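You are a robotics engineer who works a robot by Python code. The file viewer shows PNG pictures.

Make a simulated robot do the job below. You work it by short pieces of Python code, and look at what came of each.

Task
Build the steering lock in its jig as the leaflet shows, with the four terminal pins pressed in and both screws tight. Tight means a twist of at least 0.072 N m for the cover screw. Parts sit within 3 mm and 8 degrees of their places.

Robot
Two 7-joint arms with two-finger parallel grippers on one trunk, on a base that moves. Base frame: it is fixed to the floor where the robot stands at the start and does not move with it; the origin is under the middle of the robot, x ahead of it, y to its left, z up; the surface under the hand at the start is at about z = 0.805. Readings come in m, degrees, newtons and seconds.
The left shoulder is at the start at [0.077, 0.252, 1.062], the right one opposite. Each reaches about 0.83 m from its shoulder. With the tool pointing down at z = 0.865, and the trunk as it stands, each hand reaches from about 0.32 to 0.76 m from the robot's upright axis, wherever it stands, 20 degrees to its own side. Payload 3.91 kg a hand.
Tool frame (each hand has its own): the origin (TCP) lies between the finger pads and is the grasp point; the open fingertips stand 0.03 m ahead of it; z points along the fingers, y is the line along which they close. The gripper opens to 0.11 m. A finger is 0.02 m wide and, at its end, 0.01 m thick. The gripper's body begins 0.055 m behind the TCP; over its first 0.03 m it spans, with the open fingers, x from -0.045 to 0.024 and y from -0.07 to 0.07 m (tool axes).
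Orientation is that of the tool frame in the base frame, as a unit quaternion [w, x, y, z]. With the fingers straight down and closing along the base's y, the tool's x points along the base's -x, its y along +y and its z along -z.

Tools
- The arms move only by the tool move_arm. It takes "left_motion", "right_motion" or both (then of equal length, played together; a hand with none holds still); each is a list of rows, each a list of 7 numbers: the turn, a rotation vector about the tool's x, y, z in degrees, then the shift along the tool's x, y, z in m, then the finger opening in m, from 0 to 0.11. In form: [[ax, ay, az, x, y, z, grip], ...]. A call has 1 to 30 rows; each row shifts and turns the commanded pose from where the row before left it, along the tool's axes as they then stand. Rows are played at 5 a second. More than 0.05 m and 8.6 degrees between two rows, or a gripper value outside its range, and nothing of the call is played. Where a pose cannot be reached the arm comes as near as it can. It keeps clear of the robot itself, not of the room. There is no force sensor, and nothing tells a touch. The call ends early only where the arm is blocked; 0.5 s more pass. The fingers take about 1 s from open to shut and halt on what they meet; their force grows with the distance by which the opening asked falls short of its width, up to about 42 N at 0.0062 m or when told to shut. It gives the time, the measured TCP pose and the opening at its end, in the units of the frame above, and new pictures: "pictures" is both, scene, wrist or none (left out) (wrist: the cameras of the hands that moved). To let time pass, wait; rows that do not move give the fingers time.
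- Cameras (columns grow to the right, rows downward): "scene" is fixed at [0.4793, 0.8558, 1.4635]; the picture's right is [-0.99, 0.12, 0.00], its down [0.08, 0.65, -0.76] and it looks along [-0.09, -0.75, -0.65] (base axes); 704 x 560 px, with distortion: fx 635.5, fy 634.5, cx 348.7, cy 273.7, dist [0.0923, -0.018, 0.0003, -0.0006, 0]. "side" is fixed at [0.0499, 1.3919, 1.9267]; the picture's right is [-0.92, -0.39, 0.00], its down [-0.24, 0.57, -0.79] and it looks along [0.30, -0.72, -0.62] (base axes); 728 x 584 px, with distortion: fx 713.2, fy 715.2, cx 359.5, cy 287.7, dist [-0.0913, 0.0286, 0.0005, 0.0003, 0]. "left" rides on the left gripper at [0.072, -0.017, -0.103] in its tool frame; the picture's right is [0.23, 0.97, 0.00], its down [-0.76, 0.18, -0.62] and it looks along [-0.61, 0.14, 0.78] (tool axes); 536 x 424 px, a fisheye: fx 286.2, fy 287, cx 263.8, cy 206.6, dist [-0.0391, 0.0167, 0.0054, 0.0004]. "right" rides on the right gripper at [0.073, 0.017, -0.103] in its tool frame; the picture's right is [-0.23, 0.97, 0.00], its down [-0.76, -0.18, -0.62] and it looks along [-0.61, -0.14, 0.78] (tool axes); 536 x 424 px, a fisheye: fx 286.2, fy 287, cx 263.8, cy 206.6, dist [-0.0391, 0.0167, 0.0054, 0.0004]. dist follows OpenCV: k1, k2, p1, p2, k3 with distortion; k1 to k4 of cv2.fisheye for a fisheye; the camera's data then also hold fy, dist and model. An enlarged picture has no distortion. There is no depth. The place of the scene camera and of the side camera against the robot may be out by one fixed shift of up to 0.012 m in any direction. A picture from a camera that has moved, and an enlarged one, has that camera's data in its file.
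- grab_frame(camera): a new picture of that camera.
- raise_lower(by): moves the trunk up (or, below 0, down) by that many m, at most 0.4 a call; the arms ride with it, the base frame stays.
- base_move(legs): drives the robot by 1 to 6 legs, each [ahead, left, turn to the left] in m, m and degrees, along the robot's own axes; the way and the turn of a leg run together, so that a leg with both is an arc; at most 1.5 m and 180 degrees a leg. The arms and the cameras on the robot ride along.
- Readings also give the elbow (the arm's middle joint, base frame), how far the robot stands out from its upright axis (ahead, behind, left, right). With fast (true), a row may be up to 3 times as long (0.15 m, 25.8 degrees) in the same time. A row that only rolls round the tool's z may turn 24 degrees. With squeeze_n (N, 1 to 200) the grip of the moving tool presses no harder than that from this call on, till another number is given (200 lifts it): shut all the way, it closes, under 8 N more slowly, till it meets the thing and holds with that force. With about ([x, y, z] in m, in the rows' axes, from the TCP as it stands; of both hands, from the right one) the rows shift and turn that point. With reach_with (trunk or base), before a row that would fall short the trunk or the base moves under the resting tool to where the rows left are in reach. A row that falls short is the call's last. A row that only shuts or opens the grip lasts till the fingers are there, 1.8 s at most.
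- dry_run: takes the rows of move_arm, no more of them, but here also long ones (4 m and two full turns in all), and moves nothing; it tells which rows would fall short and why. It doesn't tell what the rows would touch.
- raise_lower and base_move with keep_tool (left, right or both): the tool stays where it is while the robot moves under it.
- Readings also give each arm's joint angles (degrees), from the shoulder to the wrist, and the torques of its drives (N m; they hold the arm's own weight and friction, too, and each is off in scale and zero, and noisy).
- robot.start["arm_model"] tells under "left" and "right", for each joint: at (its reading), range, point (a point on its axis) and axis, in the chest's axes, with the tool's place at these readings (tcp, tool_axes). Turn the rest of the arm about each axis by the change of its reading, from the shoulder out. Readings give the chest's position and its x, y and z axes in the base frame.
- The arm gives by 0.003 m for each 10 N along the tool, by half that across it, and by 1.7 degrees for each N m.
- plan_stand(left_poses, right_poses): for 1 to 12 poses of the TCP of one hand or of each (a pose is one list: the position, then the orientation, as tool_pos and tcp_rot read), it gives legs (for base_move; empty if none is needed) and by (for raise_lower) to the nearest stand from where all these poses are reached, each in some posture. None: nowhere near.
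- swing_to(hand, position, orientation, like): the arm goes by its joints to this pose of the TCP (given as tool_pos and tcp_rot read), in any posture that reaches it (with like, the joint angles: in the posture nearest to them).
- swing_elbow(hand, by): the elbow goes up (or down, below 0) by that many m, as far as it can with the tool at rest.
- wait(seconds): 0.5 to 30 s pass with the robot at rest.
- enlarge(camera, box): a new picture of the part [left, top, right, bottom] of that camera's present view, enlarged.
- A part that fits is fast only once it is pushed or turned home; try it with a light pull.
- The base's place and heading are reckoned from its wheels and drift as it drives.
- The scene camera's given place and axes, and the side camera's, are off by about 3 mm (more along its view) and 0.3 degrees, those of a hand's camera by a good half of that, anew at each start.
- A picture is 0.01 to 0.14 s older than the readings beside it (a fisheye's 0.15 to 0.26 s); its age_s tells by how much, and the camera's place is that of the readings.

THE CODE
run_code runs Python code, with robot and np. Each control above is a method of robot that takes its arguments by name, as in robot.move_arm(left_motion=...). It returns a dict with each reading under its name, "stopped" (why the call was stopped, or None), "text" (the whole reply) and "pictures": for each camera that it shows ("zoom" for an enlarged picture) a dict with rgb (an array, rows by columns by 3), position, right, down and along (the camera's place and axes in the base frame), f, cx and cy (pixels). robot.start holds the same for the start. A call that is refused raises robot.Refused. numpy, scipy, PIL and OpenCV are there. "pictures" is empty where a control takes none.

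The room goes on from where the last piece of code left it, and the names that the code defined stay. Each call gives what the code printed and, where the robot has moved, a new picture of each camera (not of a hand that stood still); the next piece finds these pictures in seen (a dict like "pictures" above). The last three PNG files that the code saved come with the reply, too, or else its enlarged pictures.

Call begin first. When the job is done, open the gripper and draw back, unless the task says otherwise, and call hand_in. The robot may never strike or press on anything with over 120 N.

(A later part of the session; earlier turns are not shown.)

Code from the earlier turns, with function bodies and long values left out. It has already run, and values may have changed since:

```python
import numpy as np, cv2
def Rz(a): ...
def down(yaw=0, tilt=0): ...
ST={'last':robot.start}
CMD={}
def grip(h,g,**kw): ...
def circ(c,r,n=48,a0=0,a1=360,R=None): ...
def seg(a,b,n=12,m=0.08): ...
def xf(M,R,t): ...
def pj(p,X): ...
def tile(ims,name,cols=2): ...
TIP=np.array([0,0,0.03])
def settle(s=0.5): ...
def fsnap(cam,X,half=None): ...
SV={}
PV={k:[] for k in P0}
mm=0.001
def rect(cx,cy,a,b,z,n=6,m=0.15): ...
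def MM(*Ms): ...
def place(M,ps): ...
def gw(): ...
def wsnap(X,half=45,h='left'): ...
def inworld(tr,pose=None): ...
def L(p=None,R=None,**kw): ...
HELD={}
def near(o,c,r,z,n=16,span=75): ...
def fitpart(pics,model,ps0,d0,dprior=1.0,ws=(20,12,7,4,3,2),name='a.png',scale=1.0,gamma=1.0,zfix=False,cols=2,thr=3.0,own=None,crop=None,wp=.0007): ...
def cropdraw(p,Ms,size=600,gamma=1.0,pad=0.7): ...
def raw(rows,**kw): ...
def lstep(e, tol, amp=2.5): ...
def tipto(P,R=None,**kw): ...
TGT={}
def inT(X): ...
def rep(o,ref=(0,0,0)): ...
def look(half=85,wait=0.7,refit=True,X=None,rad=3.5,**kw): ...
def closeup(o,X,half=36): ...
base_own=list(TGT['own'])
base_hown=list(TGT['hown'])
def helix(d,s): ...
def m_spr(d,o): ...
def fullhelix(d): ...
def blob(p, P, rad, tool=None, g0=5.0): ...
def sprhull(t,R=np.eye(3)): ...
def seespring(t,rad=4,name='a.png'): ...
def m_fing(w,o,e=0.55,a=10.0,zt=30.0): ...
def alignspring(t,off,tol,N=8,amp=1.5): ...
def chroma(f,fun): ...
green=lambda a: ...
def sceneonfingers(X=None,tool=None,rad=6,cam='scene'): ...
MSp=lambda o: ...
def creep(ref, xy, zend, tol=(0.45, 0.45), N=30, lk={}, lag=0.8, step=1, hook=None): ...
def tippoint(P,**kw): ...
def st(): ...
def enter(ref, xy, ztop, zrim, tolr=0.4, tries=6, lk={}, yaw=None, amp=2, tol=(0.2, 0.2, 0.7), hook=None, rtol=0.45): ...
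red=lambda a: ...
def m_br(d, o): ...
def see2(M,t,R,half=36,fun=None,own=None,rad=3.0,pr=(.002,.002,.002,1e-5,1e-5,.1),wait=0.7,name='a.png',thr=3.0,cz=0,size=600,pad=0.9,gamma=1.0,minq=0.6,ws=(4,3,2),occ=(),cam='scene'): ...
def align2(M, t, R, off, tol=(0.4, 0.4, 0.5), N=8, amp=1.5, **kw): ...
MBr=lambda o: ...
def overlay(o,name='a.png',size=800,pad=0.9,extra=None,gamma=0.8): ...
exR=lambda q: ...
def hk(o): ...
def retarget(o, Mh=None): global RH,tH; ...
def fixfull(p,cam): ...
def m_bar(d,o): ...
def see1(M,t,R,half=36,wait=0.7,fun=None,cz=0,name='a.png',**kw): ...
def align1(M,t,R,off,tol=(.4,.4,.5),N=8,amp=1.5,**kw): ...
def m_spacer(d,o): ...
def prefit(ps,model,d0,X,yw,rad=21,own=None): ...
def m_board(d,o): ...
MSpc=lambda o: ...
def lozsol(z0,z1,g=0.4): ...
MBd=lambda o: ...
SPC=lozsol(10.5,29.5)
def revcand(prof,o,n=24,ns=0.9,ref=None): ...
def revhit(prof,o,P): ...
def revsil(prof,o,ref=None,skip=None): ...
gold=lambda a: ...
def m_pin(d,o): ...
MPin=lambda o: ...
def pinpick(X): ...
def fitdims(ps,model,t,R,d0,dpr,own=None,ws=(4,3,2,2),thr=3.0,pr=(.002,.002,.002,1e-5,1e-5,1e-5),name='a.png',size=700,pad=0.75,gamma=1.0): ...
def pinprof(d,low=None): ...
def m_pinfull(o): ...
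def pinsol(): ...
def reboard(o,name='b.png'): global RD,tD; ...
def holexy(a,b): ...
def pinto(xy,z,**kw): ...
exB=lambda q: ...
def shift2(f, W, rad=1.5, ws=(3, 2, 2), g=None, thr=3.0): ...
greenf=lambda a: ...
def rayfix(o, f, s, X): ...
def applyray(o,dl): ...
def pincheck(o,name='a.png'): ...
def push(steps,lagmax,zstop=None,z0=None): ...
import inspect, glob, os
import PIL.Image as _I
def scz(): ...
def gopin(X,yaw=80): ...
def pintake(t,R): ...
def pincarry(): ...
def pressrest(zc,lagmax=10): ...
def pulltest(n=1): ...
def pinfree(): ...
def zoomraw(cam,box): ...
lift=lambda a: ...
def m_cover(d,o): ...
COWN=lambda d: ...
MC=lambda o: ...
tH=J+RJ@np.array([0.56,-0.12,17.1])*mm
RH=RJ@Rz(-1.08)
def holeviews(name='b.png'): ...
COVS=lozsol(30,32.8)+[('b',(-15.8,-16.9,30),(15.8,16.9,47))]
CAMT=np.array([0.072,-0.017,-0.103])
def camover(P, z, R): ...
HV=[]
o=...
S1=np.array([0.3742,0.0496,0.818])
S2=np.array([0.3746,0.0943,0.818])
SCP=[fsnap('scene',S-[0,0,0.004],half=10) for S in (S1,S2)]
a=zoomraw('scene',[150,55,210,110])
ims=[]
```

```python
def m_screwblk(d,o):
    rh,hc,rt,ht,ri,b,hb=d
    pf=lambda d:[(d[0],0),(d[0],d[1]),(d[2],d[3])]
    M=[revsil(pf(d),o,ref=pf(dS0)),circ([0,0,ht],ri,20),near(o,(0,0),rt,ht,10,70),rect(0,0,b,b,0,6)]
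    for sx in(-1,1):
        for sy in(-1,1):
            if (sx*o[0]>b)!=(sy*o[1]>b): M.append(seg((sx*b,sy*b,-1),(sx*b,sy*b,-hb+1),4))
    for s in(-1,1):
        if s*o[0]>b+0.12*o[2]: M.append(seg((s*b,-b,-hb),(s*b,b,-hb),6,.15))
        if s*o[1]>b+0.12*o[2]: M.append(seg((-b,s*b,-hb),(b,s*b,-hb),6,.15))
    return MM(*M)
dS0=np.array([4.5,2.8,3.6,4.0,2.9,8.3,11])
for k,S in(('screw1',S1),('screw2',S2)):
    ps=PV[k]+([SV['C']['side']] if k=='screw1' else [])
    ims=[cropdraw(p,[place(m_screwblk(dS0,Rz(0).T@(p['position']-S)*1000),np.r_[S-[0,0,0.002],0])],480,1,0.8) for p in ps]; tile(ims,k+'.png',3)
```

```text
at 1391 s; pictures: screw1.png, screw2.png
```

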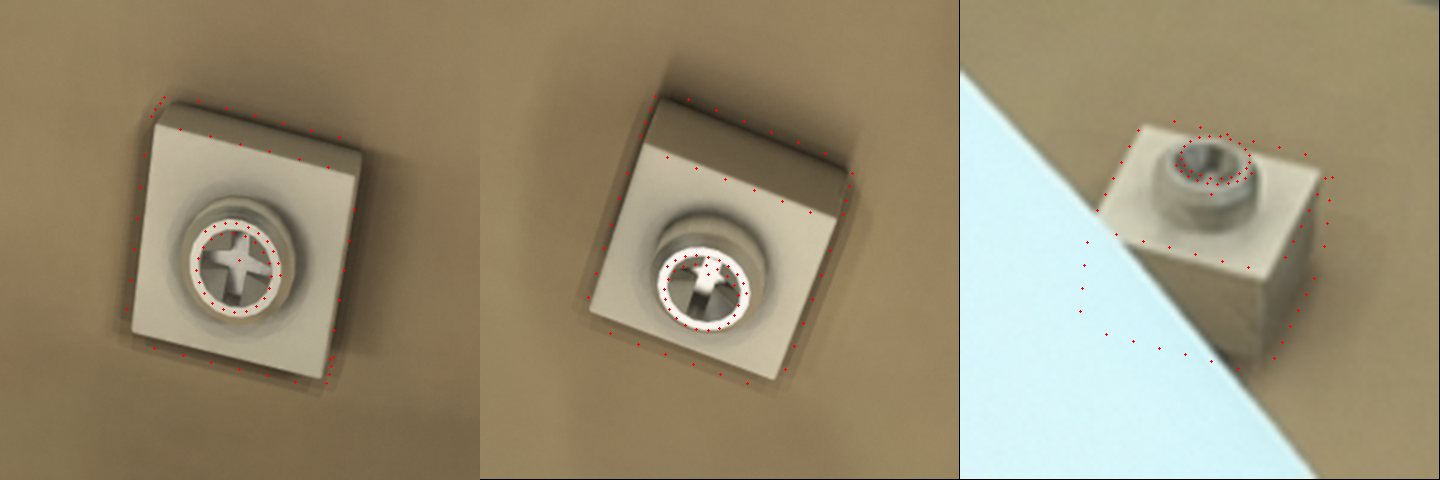

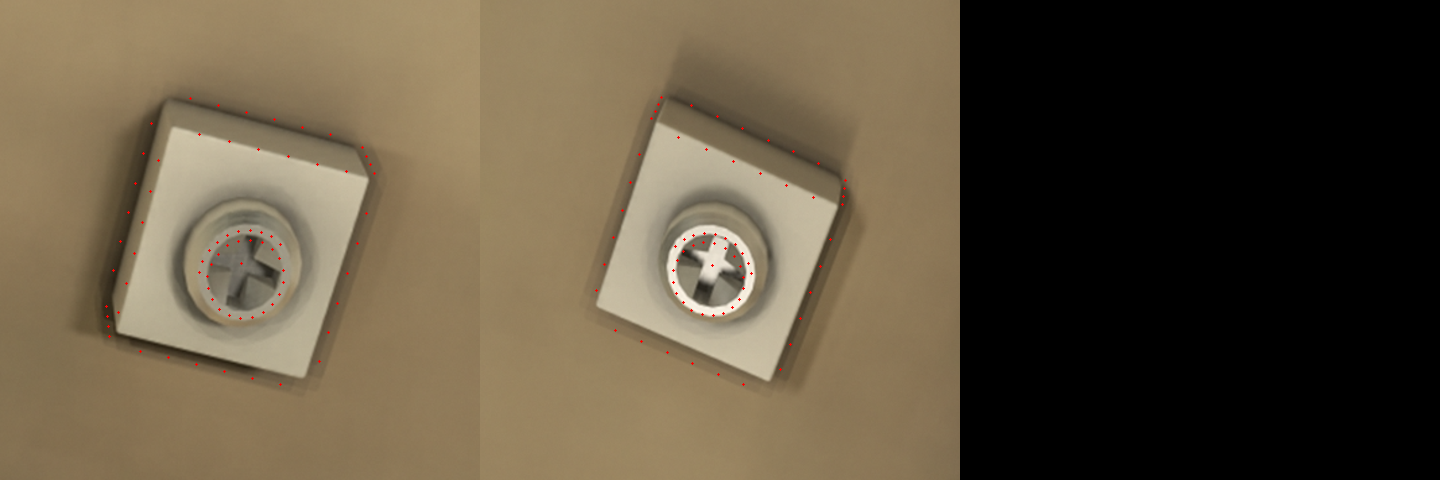

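```python
spf=lambda d:[(d[0],0),(d[0],d[1]),(d[2],d[3])]
def m_head(d,o):
    rh,hc,rt,ht,ri=d[:5]
    return np.vstack([revsil(spf(d),o,ref=spf(dS0)),MM(circ([0,0,ht],ri,20),near(o,(0,0),rt,ht,10,70))])
def m_screwblk(d,o):
    b,hb=d[5:7]; M=[rect(0,0,b,b,0,6)]
    for sx in(-1,1):
        for sy in(-1,1):
            if (sx*o[0]>b)!=(sy*o[1]>b): M.append(seg((sx*b,sy*b,-1),(sx*b,sy*b,-hb+1),4))
    for s in(-1,1):
        if s*o[0]>b+0.12*o[2]: M.append(seg((s*b,-b,-hb),(s*b,b,-hb),6,.15))
        if s*o[1]>b+0.12*o[2]: M.append(seg((-b,s*b,-hb),(b,s*b,-hb),6,.15))
    return np.vstack([m_head(d,o),MM(*M)])
dS0=np.array([4.5,2.8,3.7,4.0,3.0,8.0,10])
SF={}
for k,S in(('screw1',S1),('screw2',S2)):
    ps=PV[k]+([SV['C']['side']] if k=='screw1' else [])
    SF[k]=fitpart(ps,m_screwblk,np.r_[S-[0,0,0.003],0],dS0,dprior=0.5,ws=(8,6,4,3,2,2),crop=550,cols=3,name=k+'.png')
```

```text
inl 265/353 med 0.24 px pose [374.3   49.63 814.49] -0.54 dims [4.4  3.15 3.62 4.06 2.86 7.95 9.39]
 cam shifts [[-0.06, 0.15, 0.44, 0.02], [0.13, -0.18, -0.4, -0.02], [-0.53, 0.2, -0.36, -0.0]]
inl 203/234 med 0.26 px pose [374.68  94.49 813.84] -0.3 dims [4.45 3.05 3.62 4.05 2.87 7.97 8.53]
 cam shifts [[-0.1, 0.03, 0.39, -0.01], [0.1, -0.03, -0.39, 0.01]]
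at 1391 s; pictures: screw1.png, screw2.png
```

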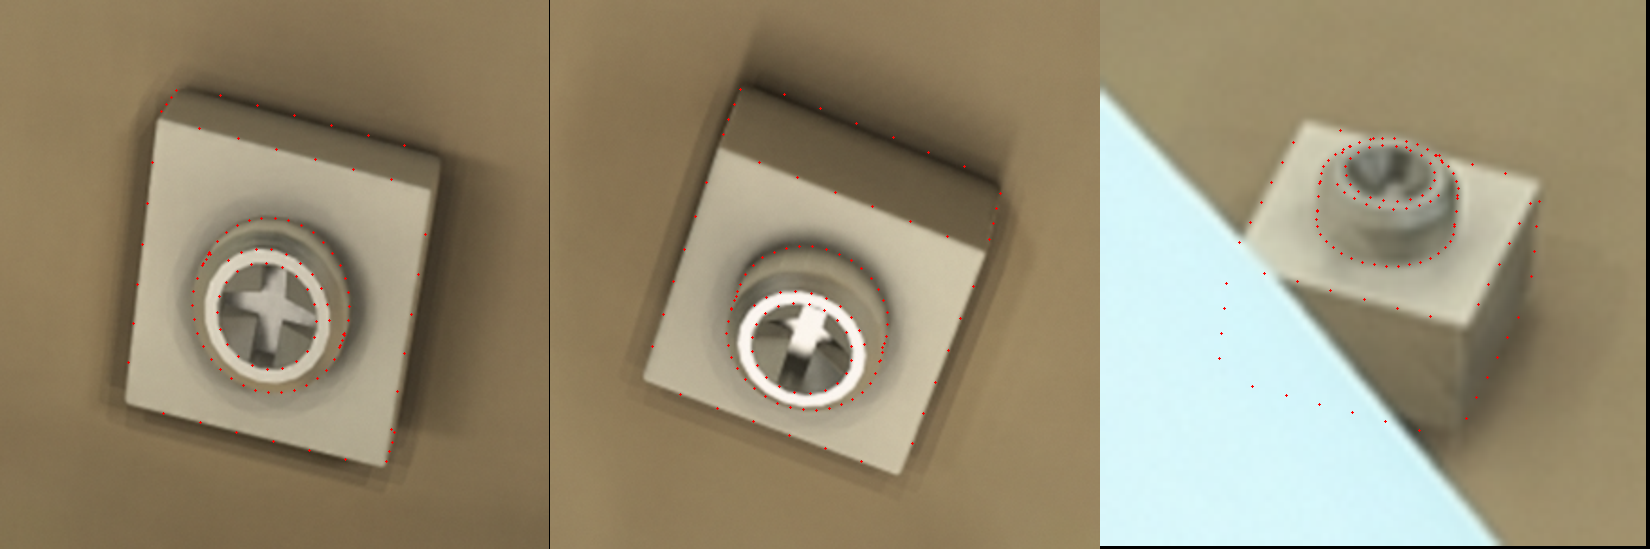

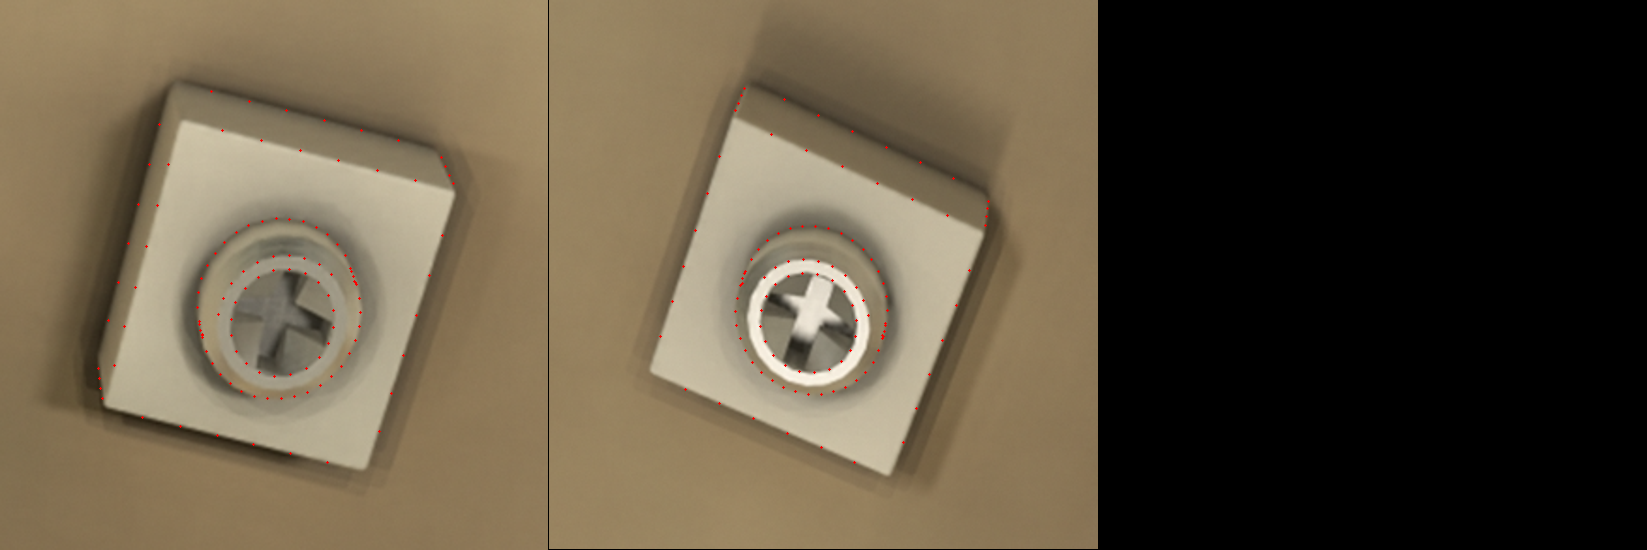

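```python
dS=np.array([4.43,3.1,3.62,4.05,2.87,7.96,9.0]); MSB=lambda o:m_screwblk(dS,o); MHd=lambda o:m_head(dS,o)
SOW=[('c',0,0,4.2,0.3,3.3)]
KSC=dict(half=40,own=SOW,pr=(.002,.002,1e-5,1e-5,1e-5,1e-5),cz=2,minq=0.5)
XO=6.5
def goscrew(X,yaw=45):
    c,Rc=CMD['left']; L([c[0],c[1],0.96],Rc,quiet=True,g=0.016)
    R=down(yaw); off=-R[:,0]*XO
    L([0.42,0.28,0.96],R,quiet=True)
    P=X+off*mm; L([P[0],P[1],0.93],R,quiet=True); tipto(P+[0,0,0.022],step=0.012); print(ST['last']['left_joint angles'])
    return off
XS2=np.array([0.3757,0.0945,0.8145])
off=goscrew(XS2)
t,R,p=see1(MSB,XS2,Rz(-0.4),**KSC); print(off)
```

```text
left t 1396.8 pos [0.3794 0.0987 0.8657] yaw/tilt/roll [44.92  0.13  0.32] grip 0.0179 meas-cmd mm [-0.9 -0.4 -0.8] rot [ 0.32  0.13 -0.08]
[114.9, 32.5, -84.8, 126.8, 86.2, -95.0, 138.9]
part [0.3758 0.0941 0.8145] ypr [-0.4 -0.  -0. ] tip in part [ 4.43  5.07 22.  ] inl 90/120 med 0.51 px
[ 4.5962  4.5962 -0.    ]
at 1398 s; pictures: scene, left, side, a.png
```

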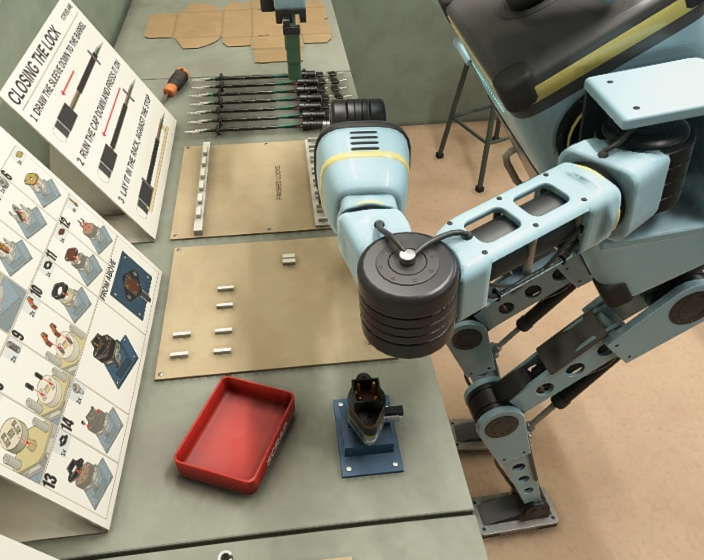

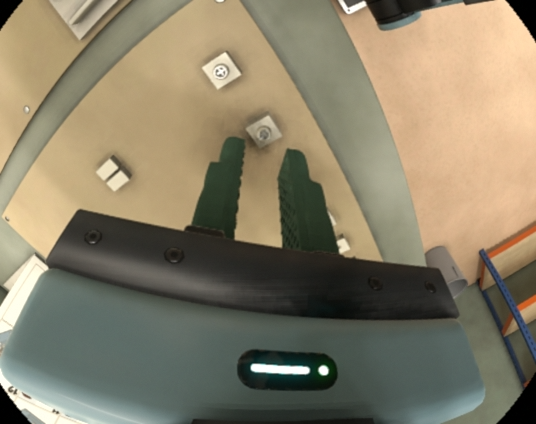

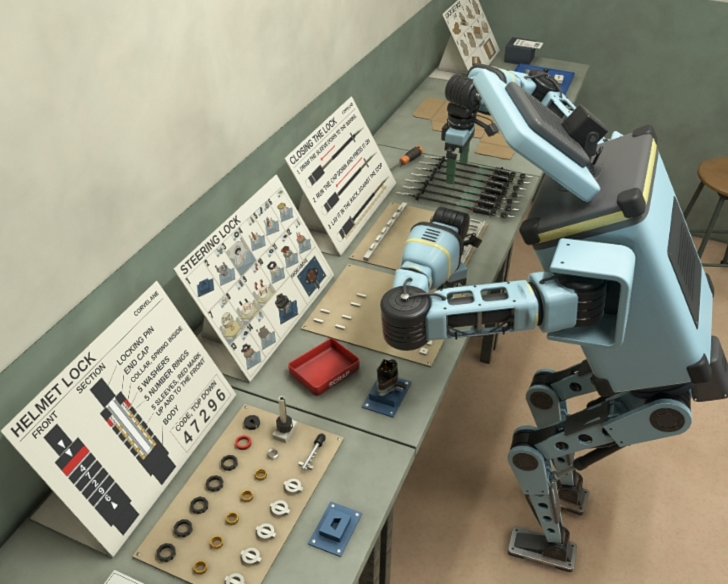

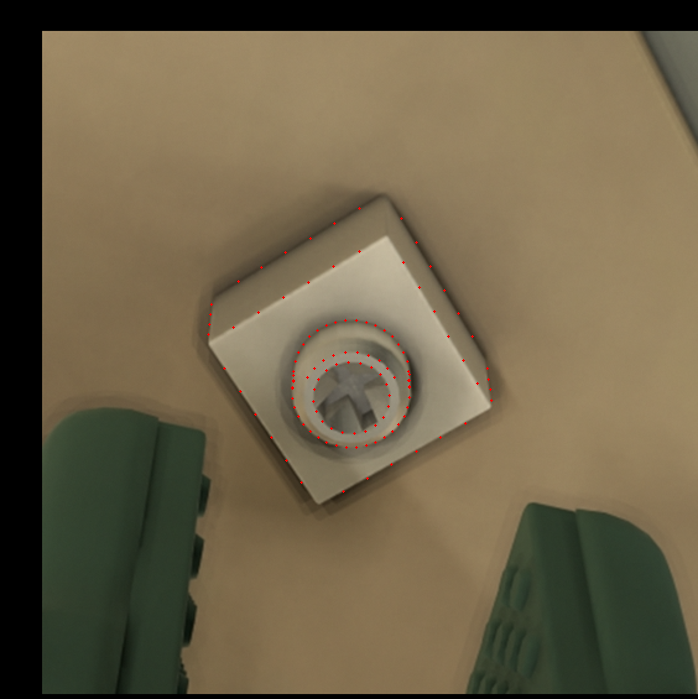

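```python
RAL=Rz(45-90); Rb=RAL.T@Rz(-0.4); MSA=lambda o:xf(MSB(Rb.T@o),Rb,np.zeros(3))
tipto(t+RAL@np.array([0,XO,7.4])*mm,step=0.005,quiet=True); grip('left',0.0135); print(gw())
t,R,p=align1(MSA,t,RAL,[0,XO,7.4],tol=(.5,.6,.7),**KSC)
raw([(0,0,-1)]*6)
t,R,p=see1(MSA,t,RAL,**KSC); print(np.array(ST['last']['left_joint torques']))
tS=t
```

```text
left t 1399.3 pos [0.3809 0.0985 0.8513] yaw/tilt/roll [45.03 -0.17  0.19] grip 0.0134 meas-cmd mm [ 0.5 -0.2 -0.6] rot [0.02 0.26 0.03]
0.0134
part [0.3757 0.0932 0.8145] ypr [-45.  -0.  -0.] tip in part [-0.48  7.17  7.4 ] inl 85/112 med 0.53 px
part [0.3757 0.0932 0.8145] ypr [-45.  -0.  -0.] tip in part [0.09 6.4  7.4 ] inl 82/111 med 0.51 px
part [0.3755 0.0937 0.8145] ypr [-45.  -0.   0.] tip in part [0.62 6.19 1.41] inl 64/101 med 0.38 px
[15.41  0.1   7.57  0.02  0.11  0.03 -0.15]
at 1403 s; pictures: scene, left, side, a.png
```

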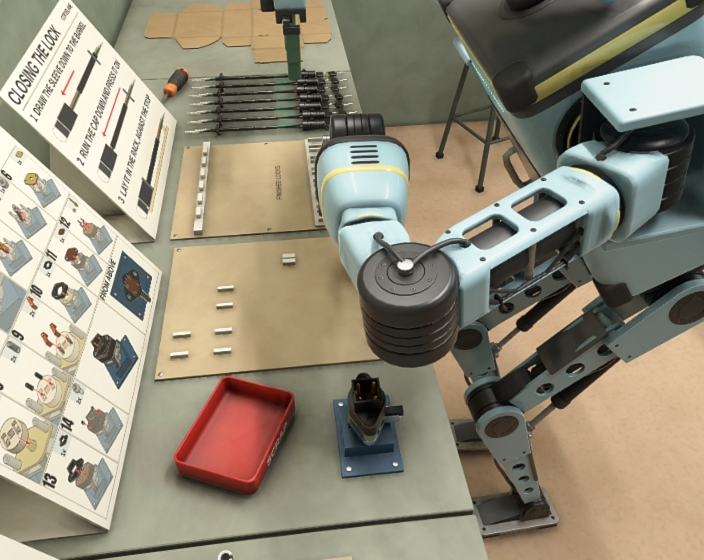

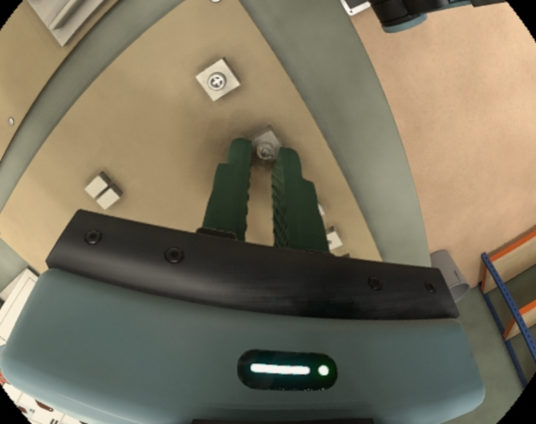

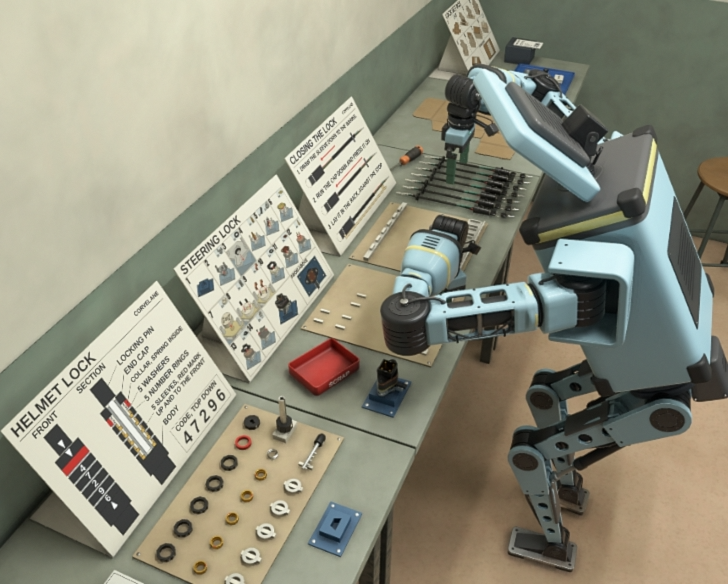

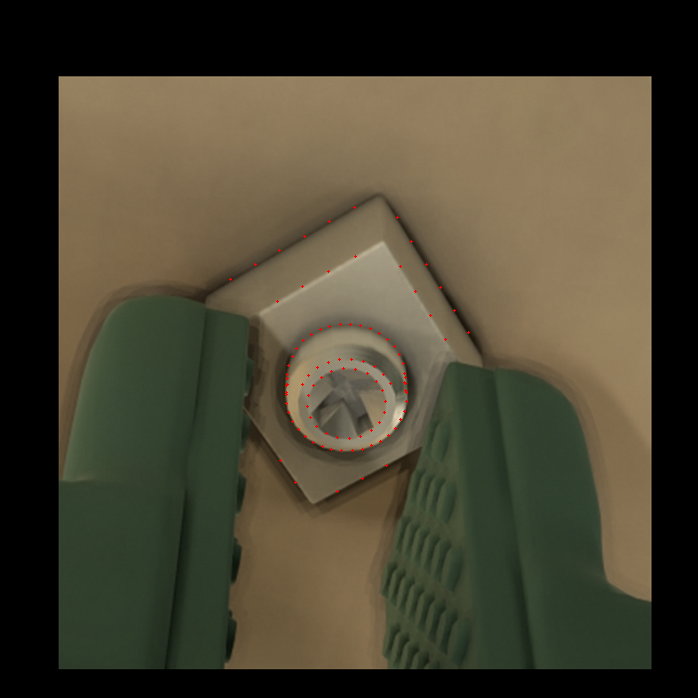

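```python
for i in range(3):
    raw([(0,0,-1)]); t,R,p=see1(MSA,tS,RAL,**KSC); print(np.array(ST['last']['left_joint torques']),ST['last']['left_tool_pos'] if 'left_tool_pos' in ST['last'] else [k for k in ST['last'] if 'pos' in k])
```

```text
part [0.3755 0.0937 0.8145] ypr [-45.  -0.   0.] tip in part [0.61 6.21 0.41] inl 67/100 med 0.44 px
[15.22  0.22  7.44  0.33  0.08 -0.02 -0.17] [0.3799, 0.0987, 0.8438]
part [0.3753 0.0934 0.8145] ypr [-45.  -0.  -0.] tip in part [ 0.56  6.57 -0.59] inl 76/101 med 0.48 px
[14.57  0.42  6.88 -0.01  0.13 -0.01 -0.12] [0.38, 0.0987, 0.8434]
part [0.3749 0.0931 0.8145] ypr [-45.   0.  -0.] tip in part [ 0.59  7.03 -1.59] inl 70/101 med 0.56 px
[14.53 -0.98  6.76  0.16  0.16  0.39 -0.13] [0.38, 0.0986, 0.8434]
at 1407 s; pictures: scene, side, a.png
```

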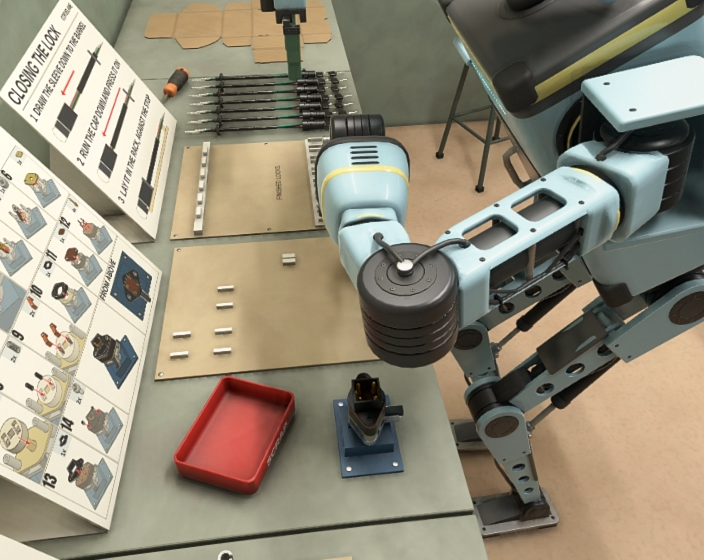

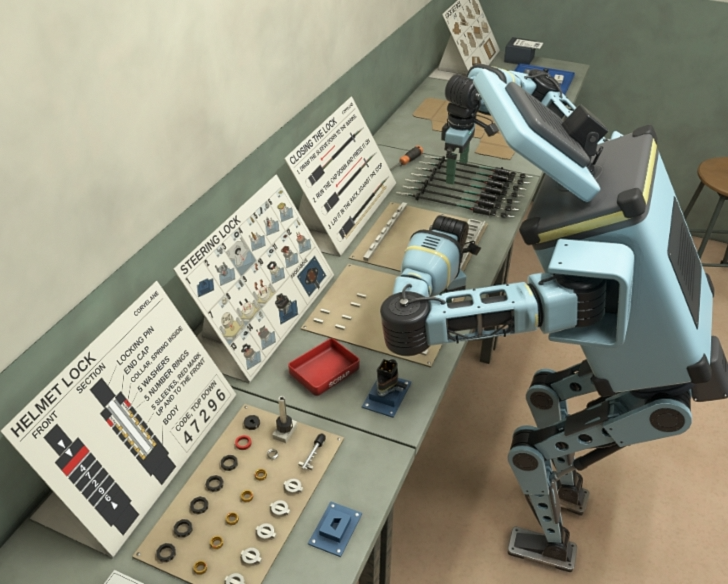

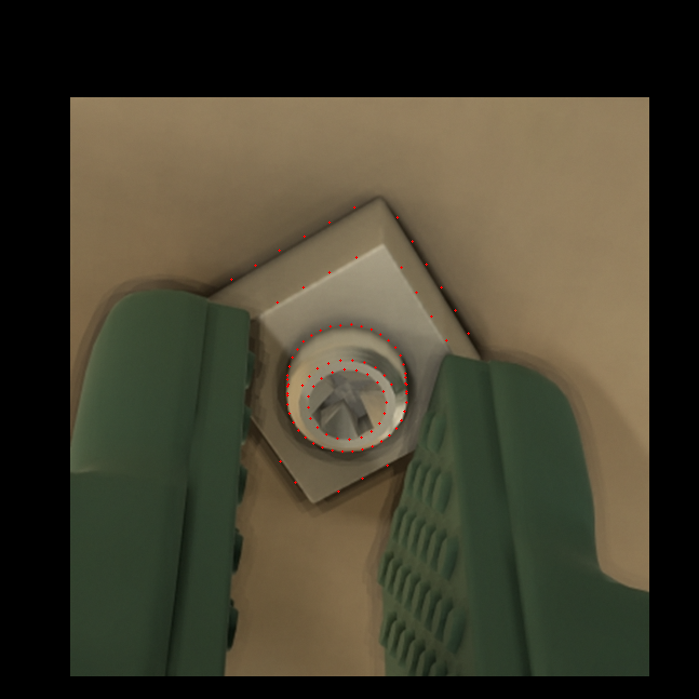

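```python
raw([(0,0,1)]*3)
def screwalign(t,N=14):
    for k in range(N):
        t,R,p=see1(MSA,t,RAL,**KSC); c,Rc=CMD['left']; e=RAL.T@(c+Rc@TIP-t)*1000-[0,XO,1.4]
        if abs(e[0])<0.25 and abs(e[1])<0.45 and abs(e[2])<0.45:
            raw([(0,0,-1)]); t,R,p=see1(MSA,t,RAL,**KSC); c,Rc=CMD['left']; e=RAL.T@(c+Rc@TIP-t)*1000-[0,XO,0.4]
            if abs(e[0])<0.3 and abs(e[1])<0.5: return t,p,True
            raw([(0,0,1)]); continue
        lstep(RAL@e,(0.2,0.2,0.45),1.0)
    return t,p,False
tS,p,ok=screwalign(tS); print(ok,ST['last']['left_tool_pos'])
```

```text
part [0.3746 0.0944 0.8145] ypr [-45.  -0.   0.] tip in part [1.7  6.33 1.41] inl 63/100 med 0.46 px
part [0.3749 0.0943 0.8145] ypr [-45.  -0.   0.] tip in part [-0.15  6.2   1.41] inl 64/101 med 0.46 px
part [0.3751 0.0953 0.8145] ypr [-45.  -0.   0.] tip in part [0.46 5.39 0.41] inl 59/98 med 0.40 px
part [0.3751 0.0949 0.8145] ypr [-45.  -0.   0.] tip in part [0.15 5.66 1.41] inl 62/99 med 0.53 px
part [0.3763 0.0947 0.8145] ypr [-45.  -0.   0.] tip in part [-0.93  5.46  1.41] inl 64/91 med 0.48 px
part [0.3754 0.0945 0.8145] ypr [-45.  -0.   0.] tip in part [0.59 7.17 1.41] inl 69/101 med 0.48 px
part [0.3754 0.0945 0.8145] ypr [-45.  -0.   0.] tip in part [-0.2   6.55  1.41] inl 72/102 med 0.45 px
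part [0.3753 0.0945 0.8145] ypr [-45.  -0.   0.] tip in part [-0.21  6.59  0.42] inl 70/101 med 0.43 px
True [0.3809, 0.0984, 0.8449]
at 1417 s; pictures: scene, side, a.png
```

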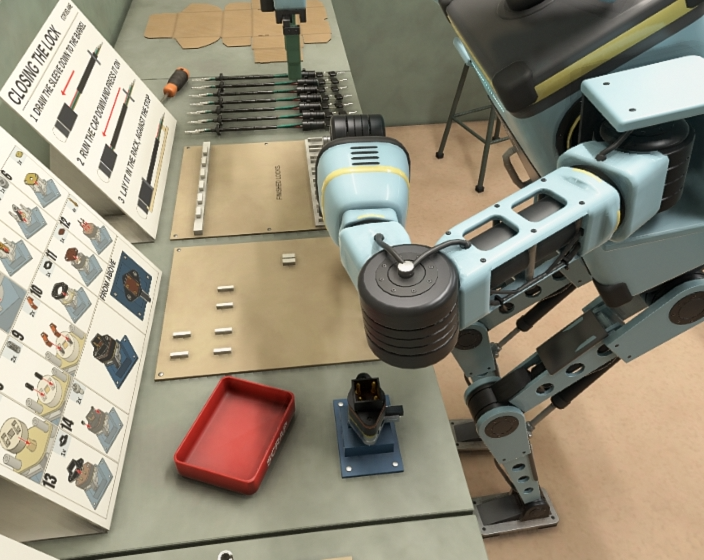

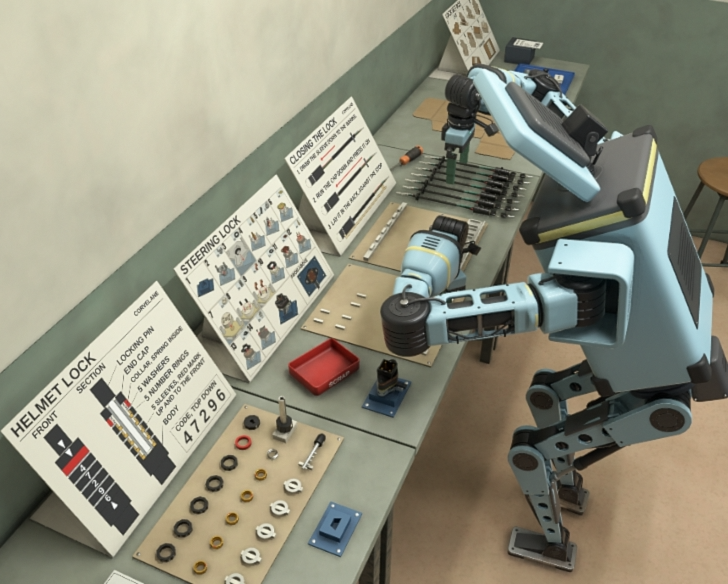

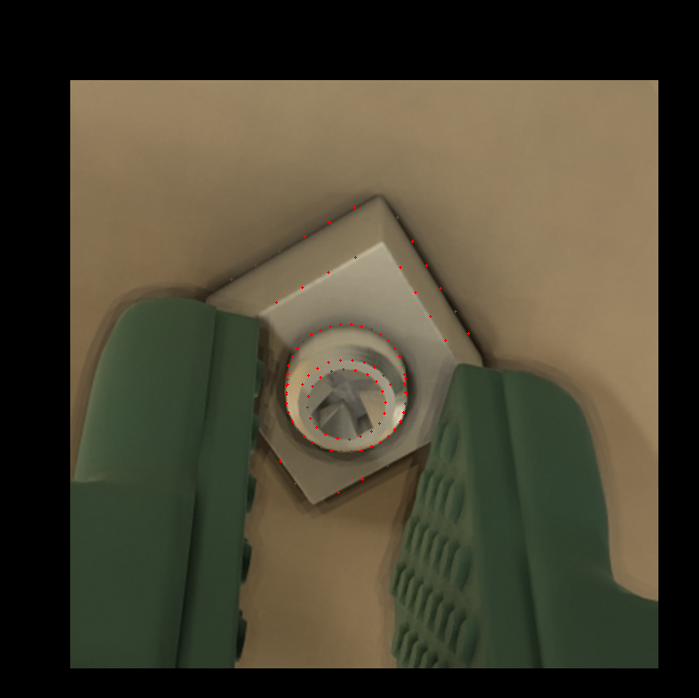

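```python
for i in range(2):
    raw([(0,0,-1)]); t,R,p=see1(MSA,tS,RAL,**KSC); print(np.array(ST['last']['left_joint torques']),ST['last']['left_tool_pos'])
```

```text
part [0.3751 0.0936 0.8145] ypr [-45.  -0.  -0.] tip in part [-0.64  7.43 -0.58] inl 79/102 med 0.41 px
[14.77  0.99  6.71  0.3   0.16 -0.19 -0.15] [0.3797, 0.0998, 0.8442]
part [0.3747 0.0932 0.8145] ypr [-45.   0.  -0.] tip in part [-0.67  7.89 -1.58] inl 72/104 med 0.57 px
[14.15  0.21  6.6   0.05  0.16 -0.02 -0.17] [0.3797, 0.0997, 0.8442]
at 1420 s; pictures: scene, side, a.png
```

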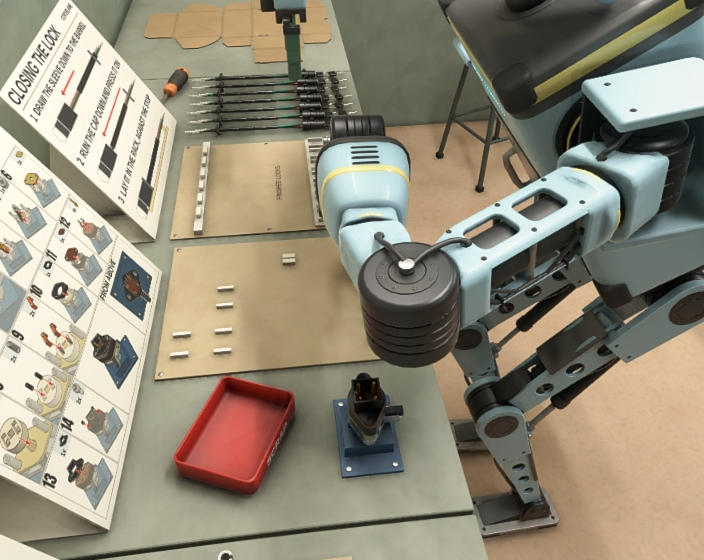

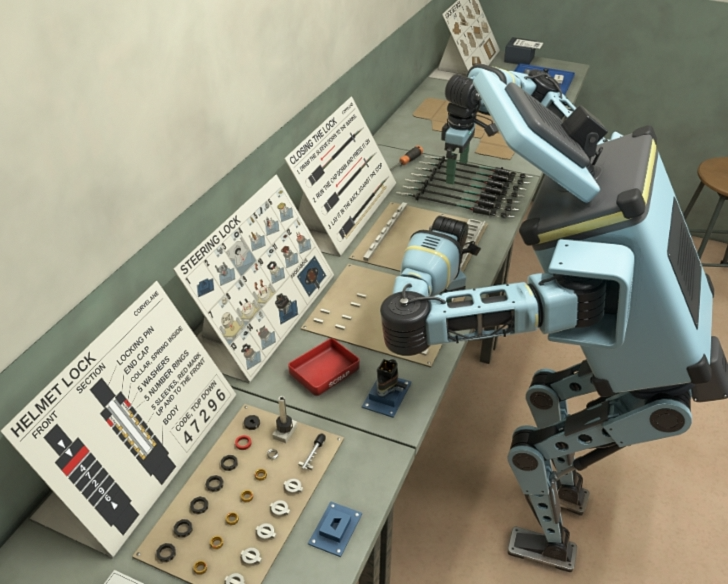

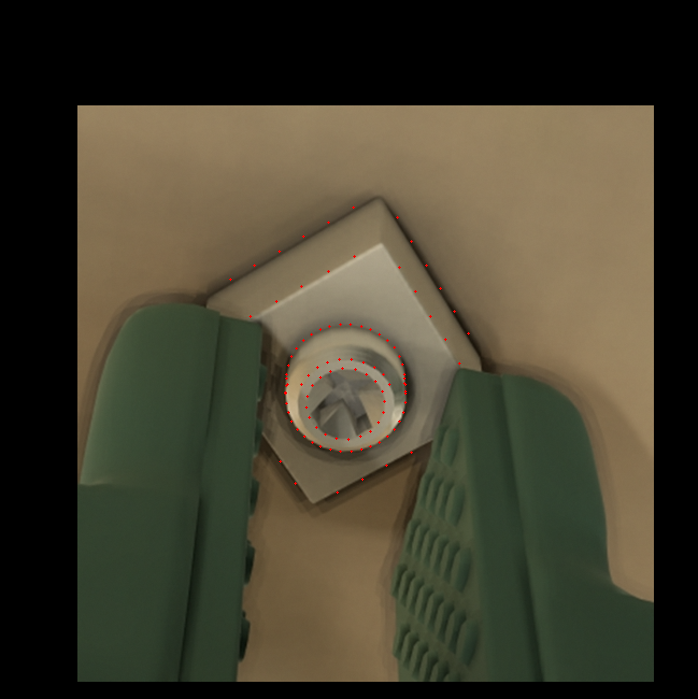

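```python
raw([(0,0,1)]*3)
tS,p,ok=screwalign(tS); print(ok)
if ok:
    c,Rc=CMD['left']; trS=(Rc.T@(tS-c)*[1,0,1],Rc.T@RAL); print(trS[0]*1000)
    grip('left',0,squeeze_n=25); print(gw()); settle(0.5)
    p0=wsnap(tS+[0,0,0.002],30)
    raw([(0,0,1)]*9+[(0,0,3)]*3); settle(0.7); print(gw())
    t,R=inworld(trS); p1=wsnap(t+[0,0,0.002],30)
    tile([cropdraw(q,[xf(MHd(R.T@(q['position']-tt)*1000),R,tt)],800,1,1.4) for q,tt in((p0,tS),(p1,t))],'a.png')
```

```text
part [0.3754 0.0937 0.8145] ypr [-45.  -0.   0.] tip in part [-0.79  7.12  1.42] inl 66/101 med 0.42 px
part [0.3755 0.0937 0.8145] ypr [-45.  -0.   0.] tip in part [-0.15  6.37  1.42] inl 67/101 med 0.39 px
part [0.3756 0.0947 0.8145] ypr [-45.  -0.   0.] tip in part [0.46 5.59 0.42] inl 64/98 med 0.41 px
part [0.3756 0.0946 0.8145] ypr [-45.  -0.   0.] tip in part [0.44 5.61 1.42] inl 62/100 med 0.40 px
part [0.3755 0.0941 0.8145] ypr [-45.  -0.   0.] tip in part [-0.49  6.86  1.42] inl 67/102 med 0.44 px
part [0.3754 0.0938 0.8145] ypr [-45.  -0.   0.] tip in part [-0.47  6.88  1.42] inl 68/102 med 0.43 px
part [0.3764 0.0942 0.8145] ypr [-45.  -0.   0.] tip in part [-0.64  5.6   1.42] inl 62/97 med 0.43 px
part [0.3758 0.0944 0.8145] ypr [-45.  -0.   0.] tip in part [0.65 6.66 1.43] inl 61/101 med 0.41 px
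part [0.3755 0.0947 0.8145] ypr [-45.  -0.   0.] tip in part [0.67 6.61 1.43] inl 63/101 med 0.47 px
part [0.3762 0.0948 0.8145] ypr [-45.  -0.   0.] tip in part [-0.12  5.98  1.43] inl 62/99 med 0.47 px
part [0.3754 0.094  0.8145] ypr [-45.  -0.  -0.] tip in part [-0.01  7.34  1.43] inl 68/101 med 0.42 px
part [0.3758 0.0944 0.8145] ypr [-45.  -0.   0.] tip in part [-0.01  6.34  1.43] inl 67/101 med 0.51 px
part [0.3755 0.0939 0.8145] ypr [-45.  -0.  -0.] tip in part [-0.16  6.86  0.43] inl 78/101 med 0.44 px
True
[ 6.8569 -0.     30.4284]
left t 1437.8 pos [0.38   0.0995 0.8453] yaw/tilt/roll [44.92 -0.17  0.19] grip 0.0077 meas-cmd mm [-0.2  0.6  0.4] rot [ 0.02  0.26 -0.08]
0.0077
0.0077
at 1442 s; pictures: scene, left, side, a.png
```

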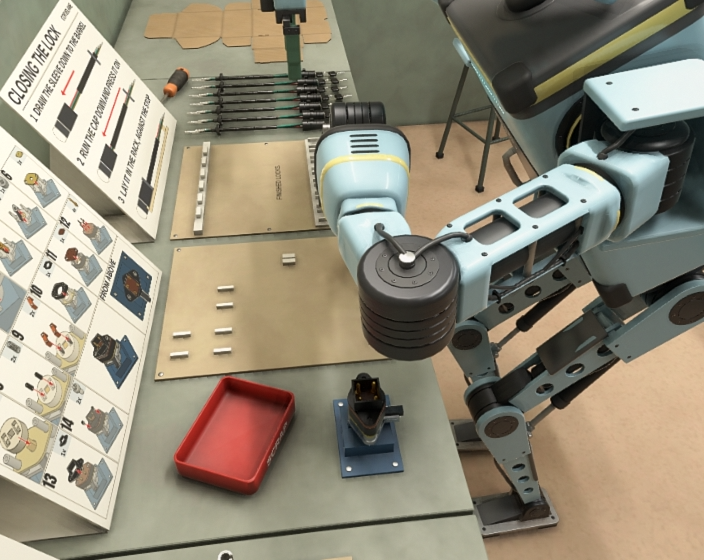

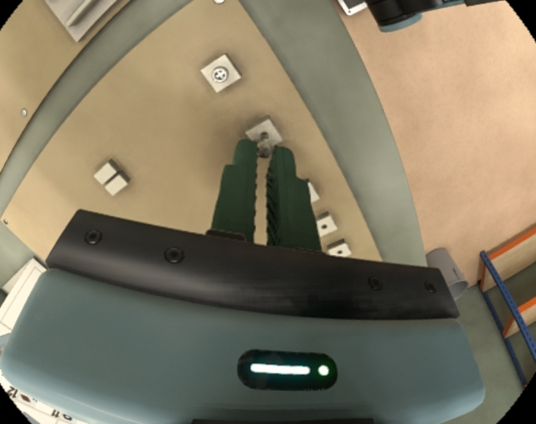

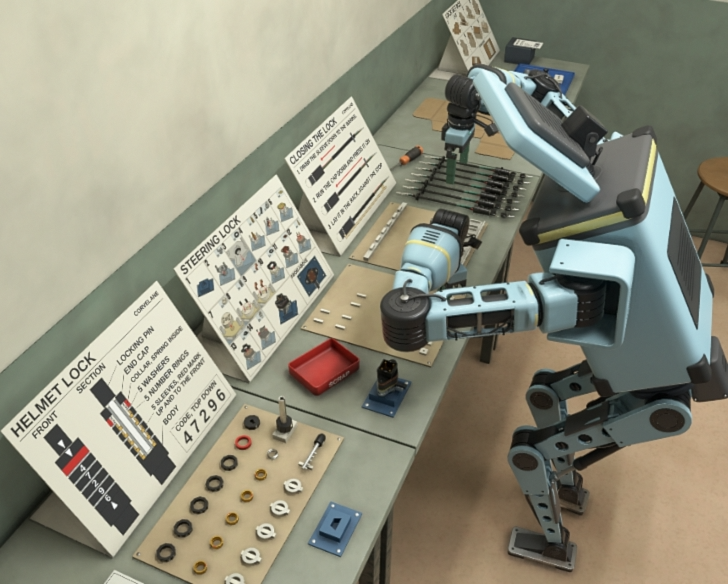

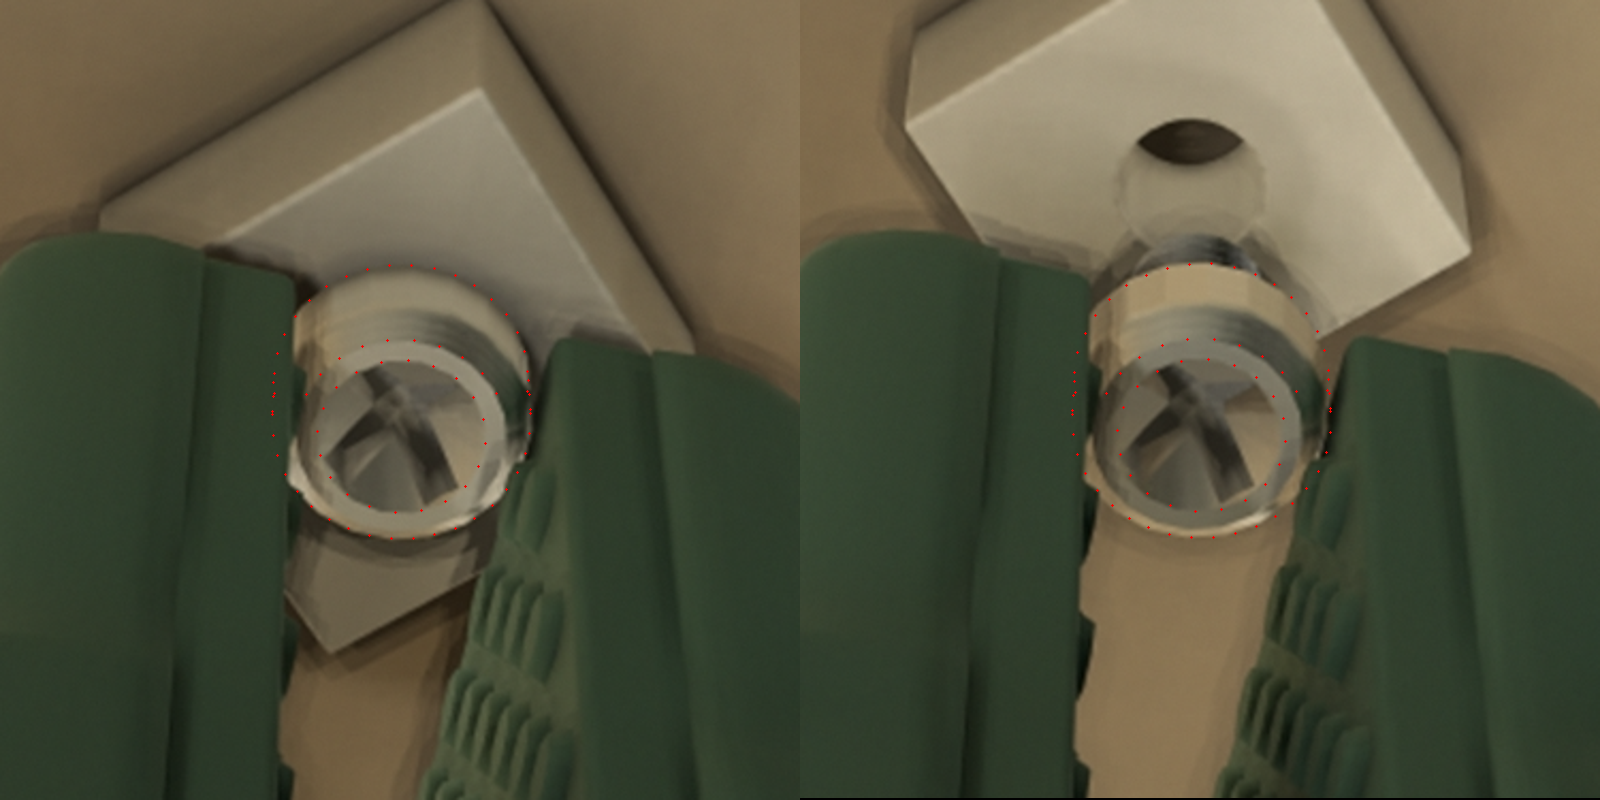

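```python
c,Rc=CMD['left']; L([c[0],c[1],0.95],Rc,quiet=True)
L([0.42,0.28,0.95],down(70),quiet=True)
tippoint([0,29+6.5,75],R=down(81),quiet=True); tippoint([0.9,29+6.8,60],step=0.008); settle(0.7)
t,R=inworld(trS); p1=wsnap(t+[0,0,0.001],28); f=sceneonfingers(); f2=fsnap('scene',t,12)
tile([cropdraw(q,[xf(MHd(R.T@(q['position']-t)*1000),R,t)],650,0.8,1.4) for q in(p1,f)]+[_I.fromarray(f2['rgb'])],'a.png',3) if False else None
tile([cropdraw(q,[xf(MHd(R.T@(q['position']-t)*1000),R,t)],800,0.8,1.4) for q in(p1,f)],'a.png',2); print(gw(),ST['last']['left_joint angles'])
```

```text
left t 1446.6 pos [0.409  0.4353 0.9303] yaw/tilt/roll [80.92  0.15  0.17] grip 0.0077 meas-cmd mm [-0.6 -0.   0.8] rot [ 0.17  0.15 -0.08]
0.0077 [113.3, 83.5, -70.3, 117.5, 94.1, -100.4, 115.1]
at 1447 s; pictures: scene, left, side, a.png
```

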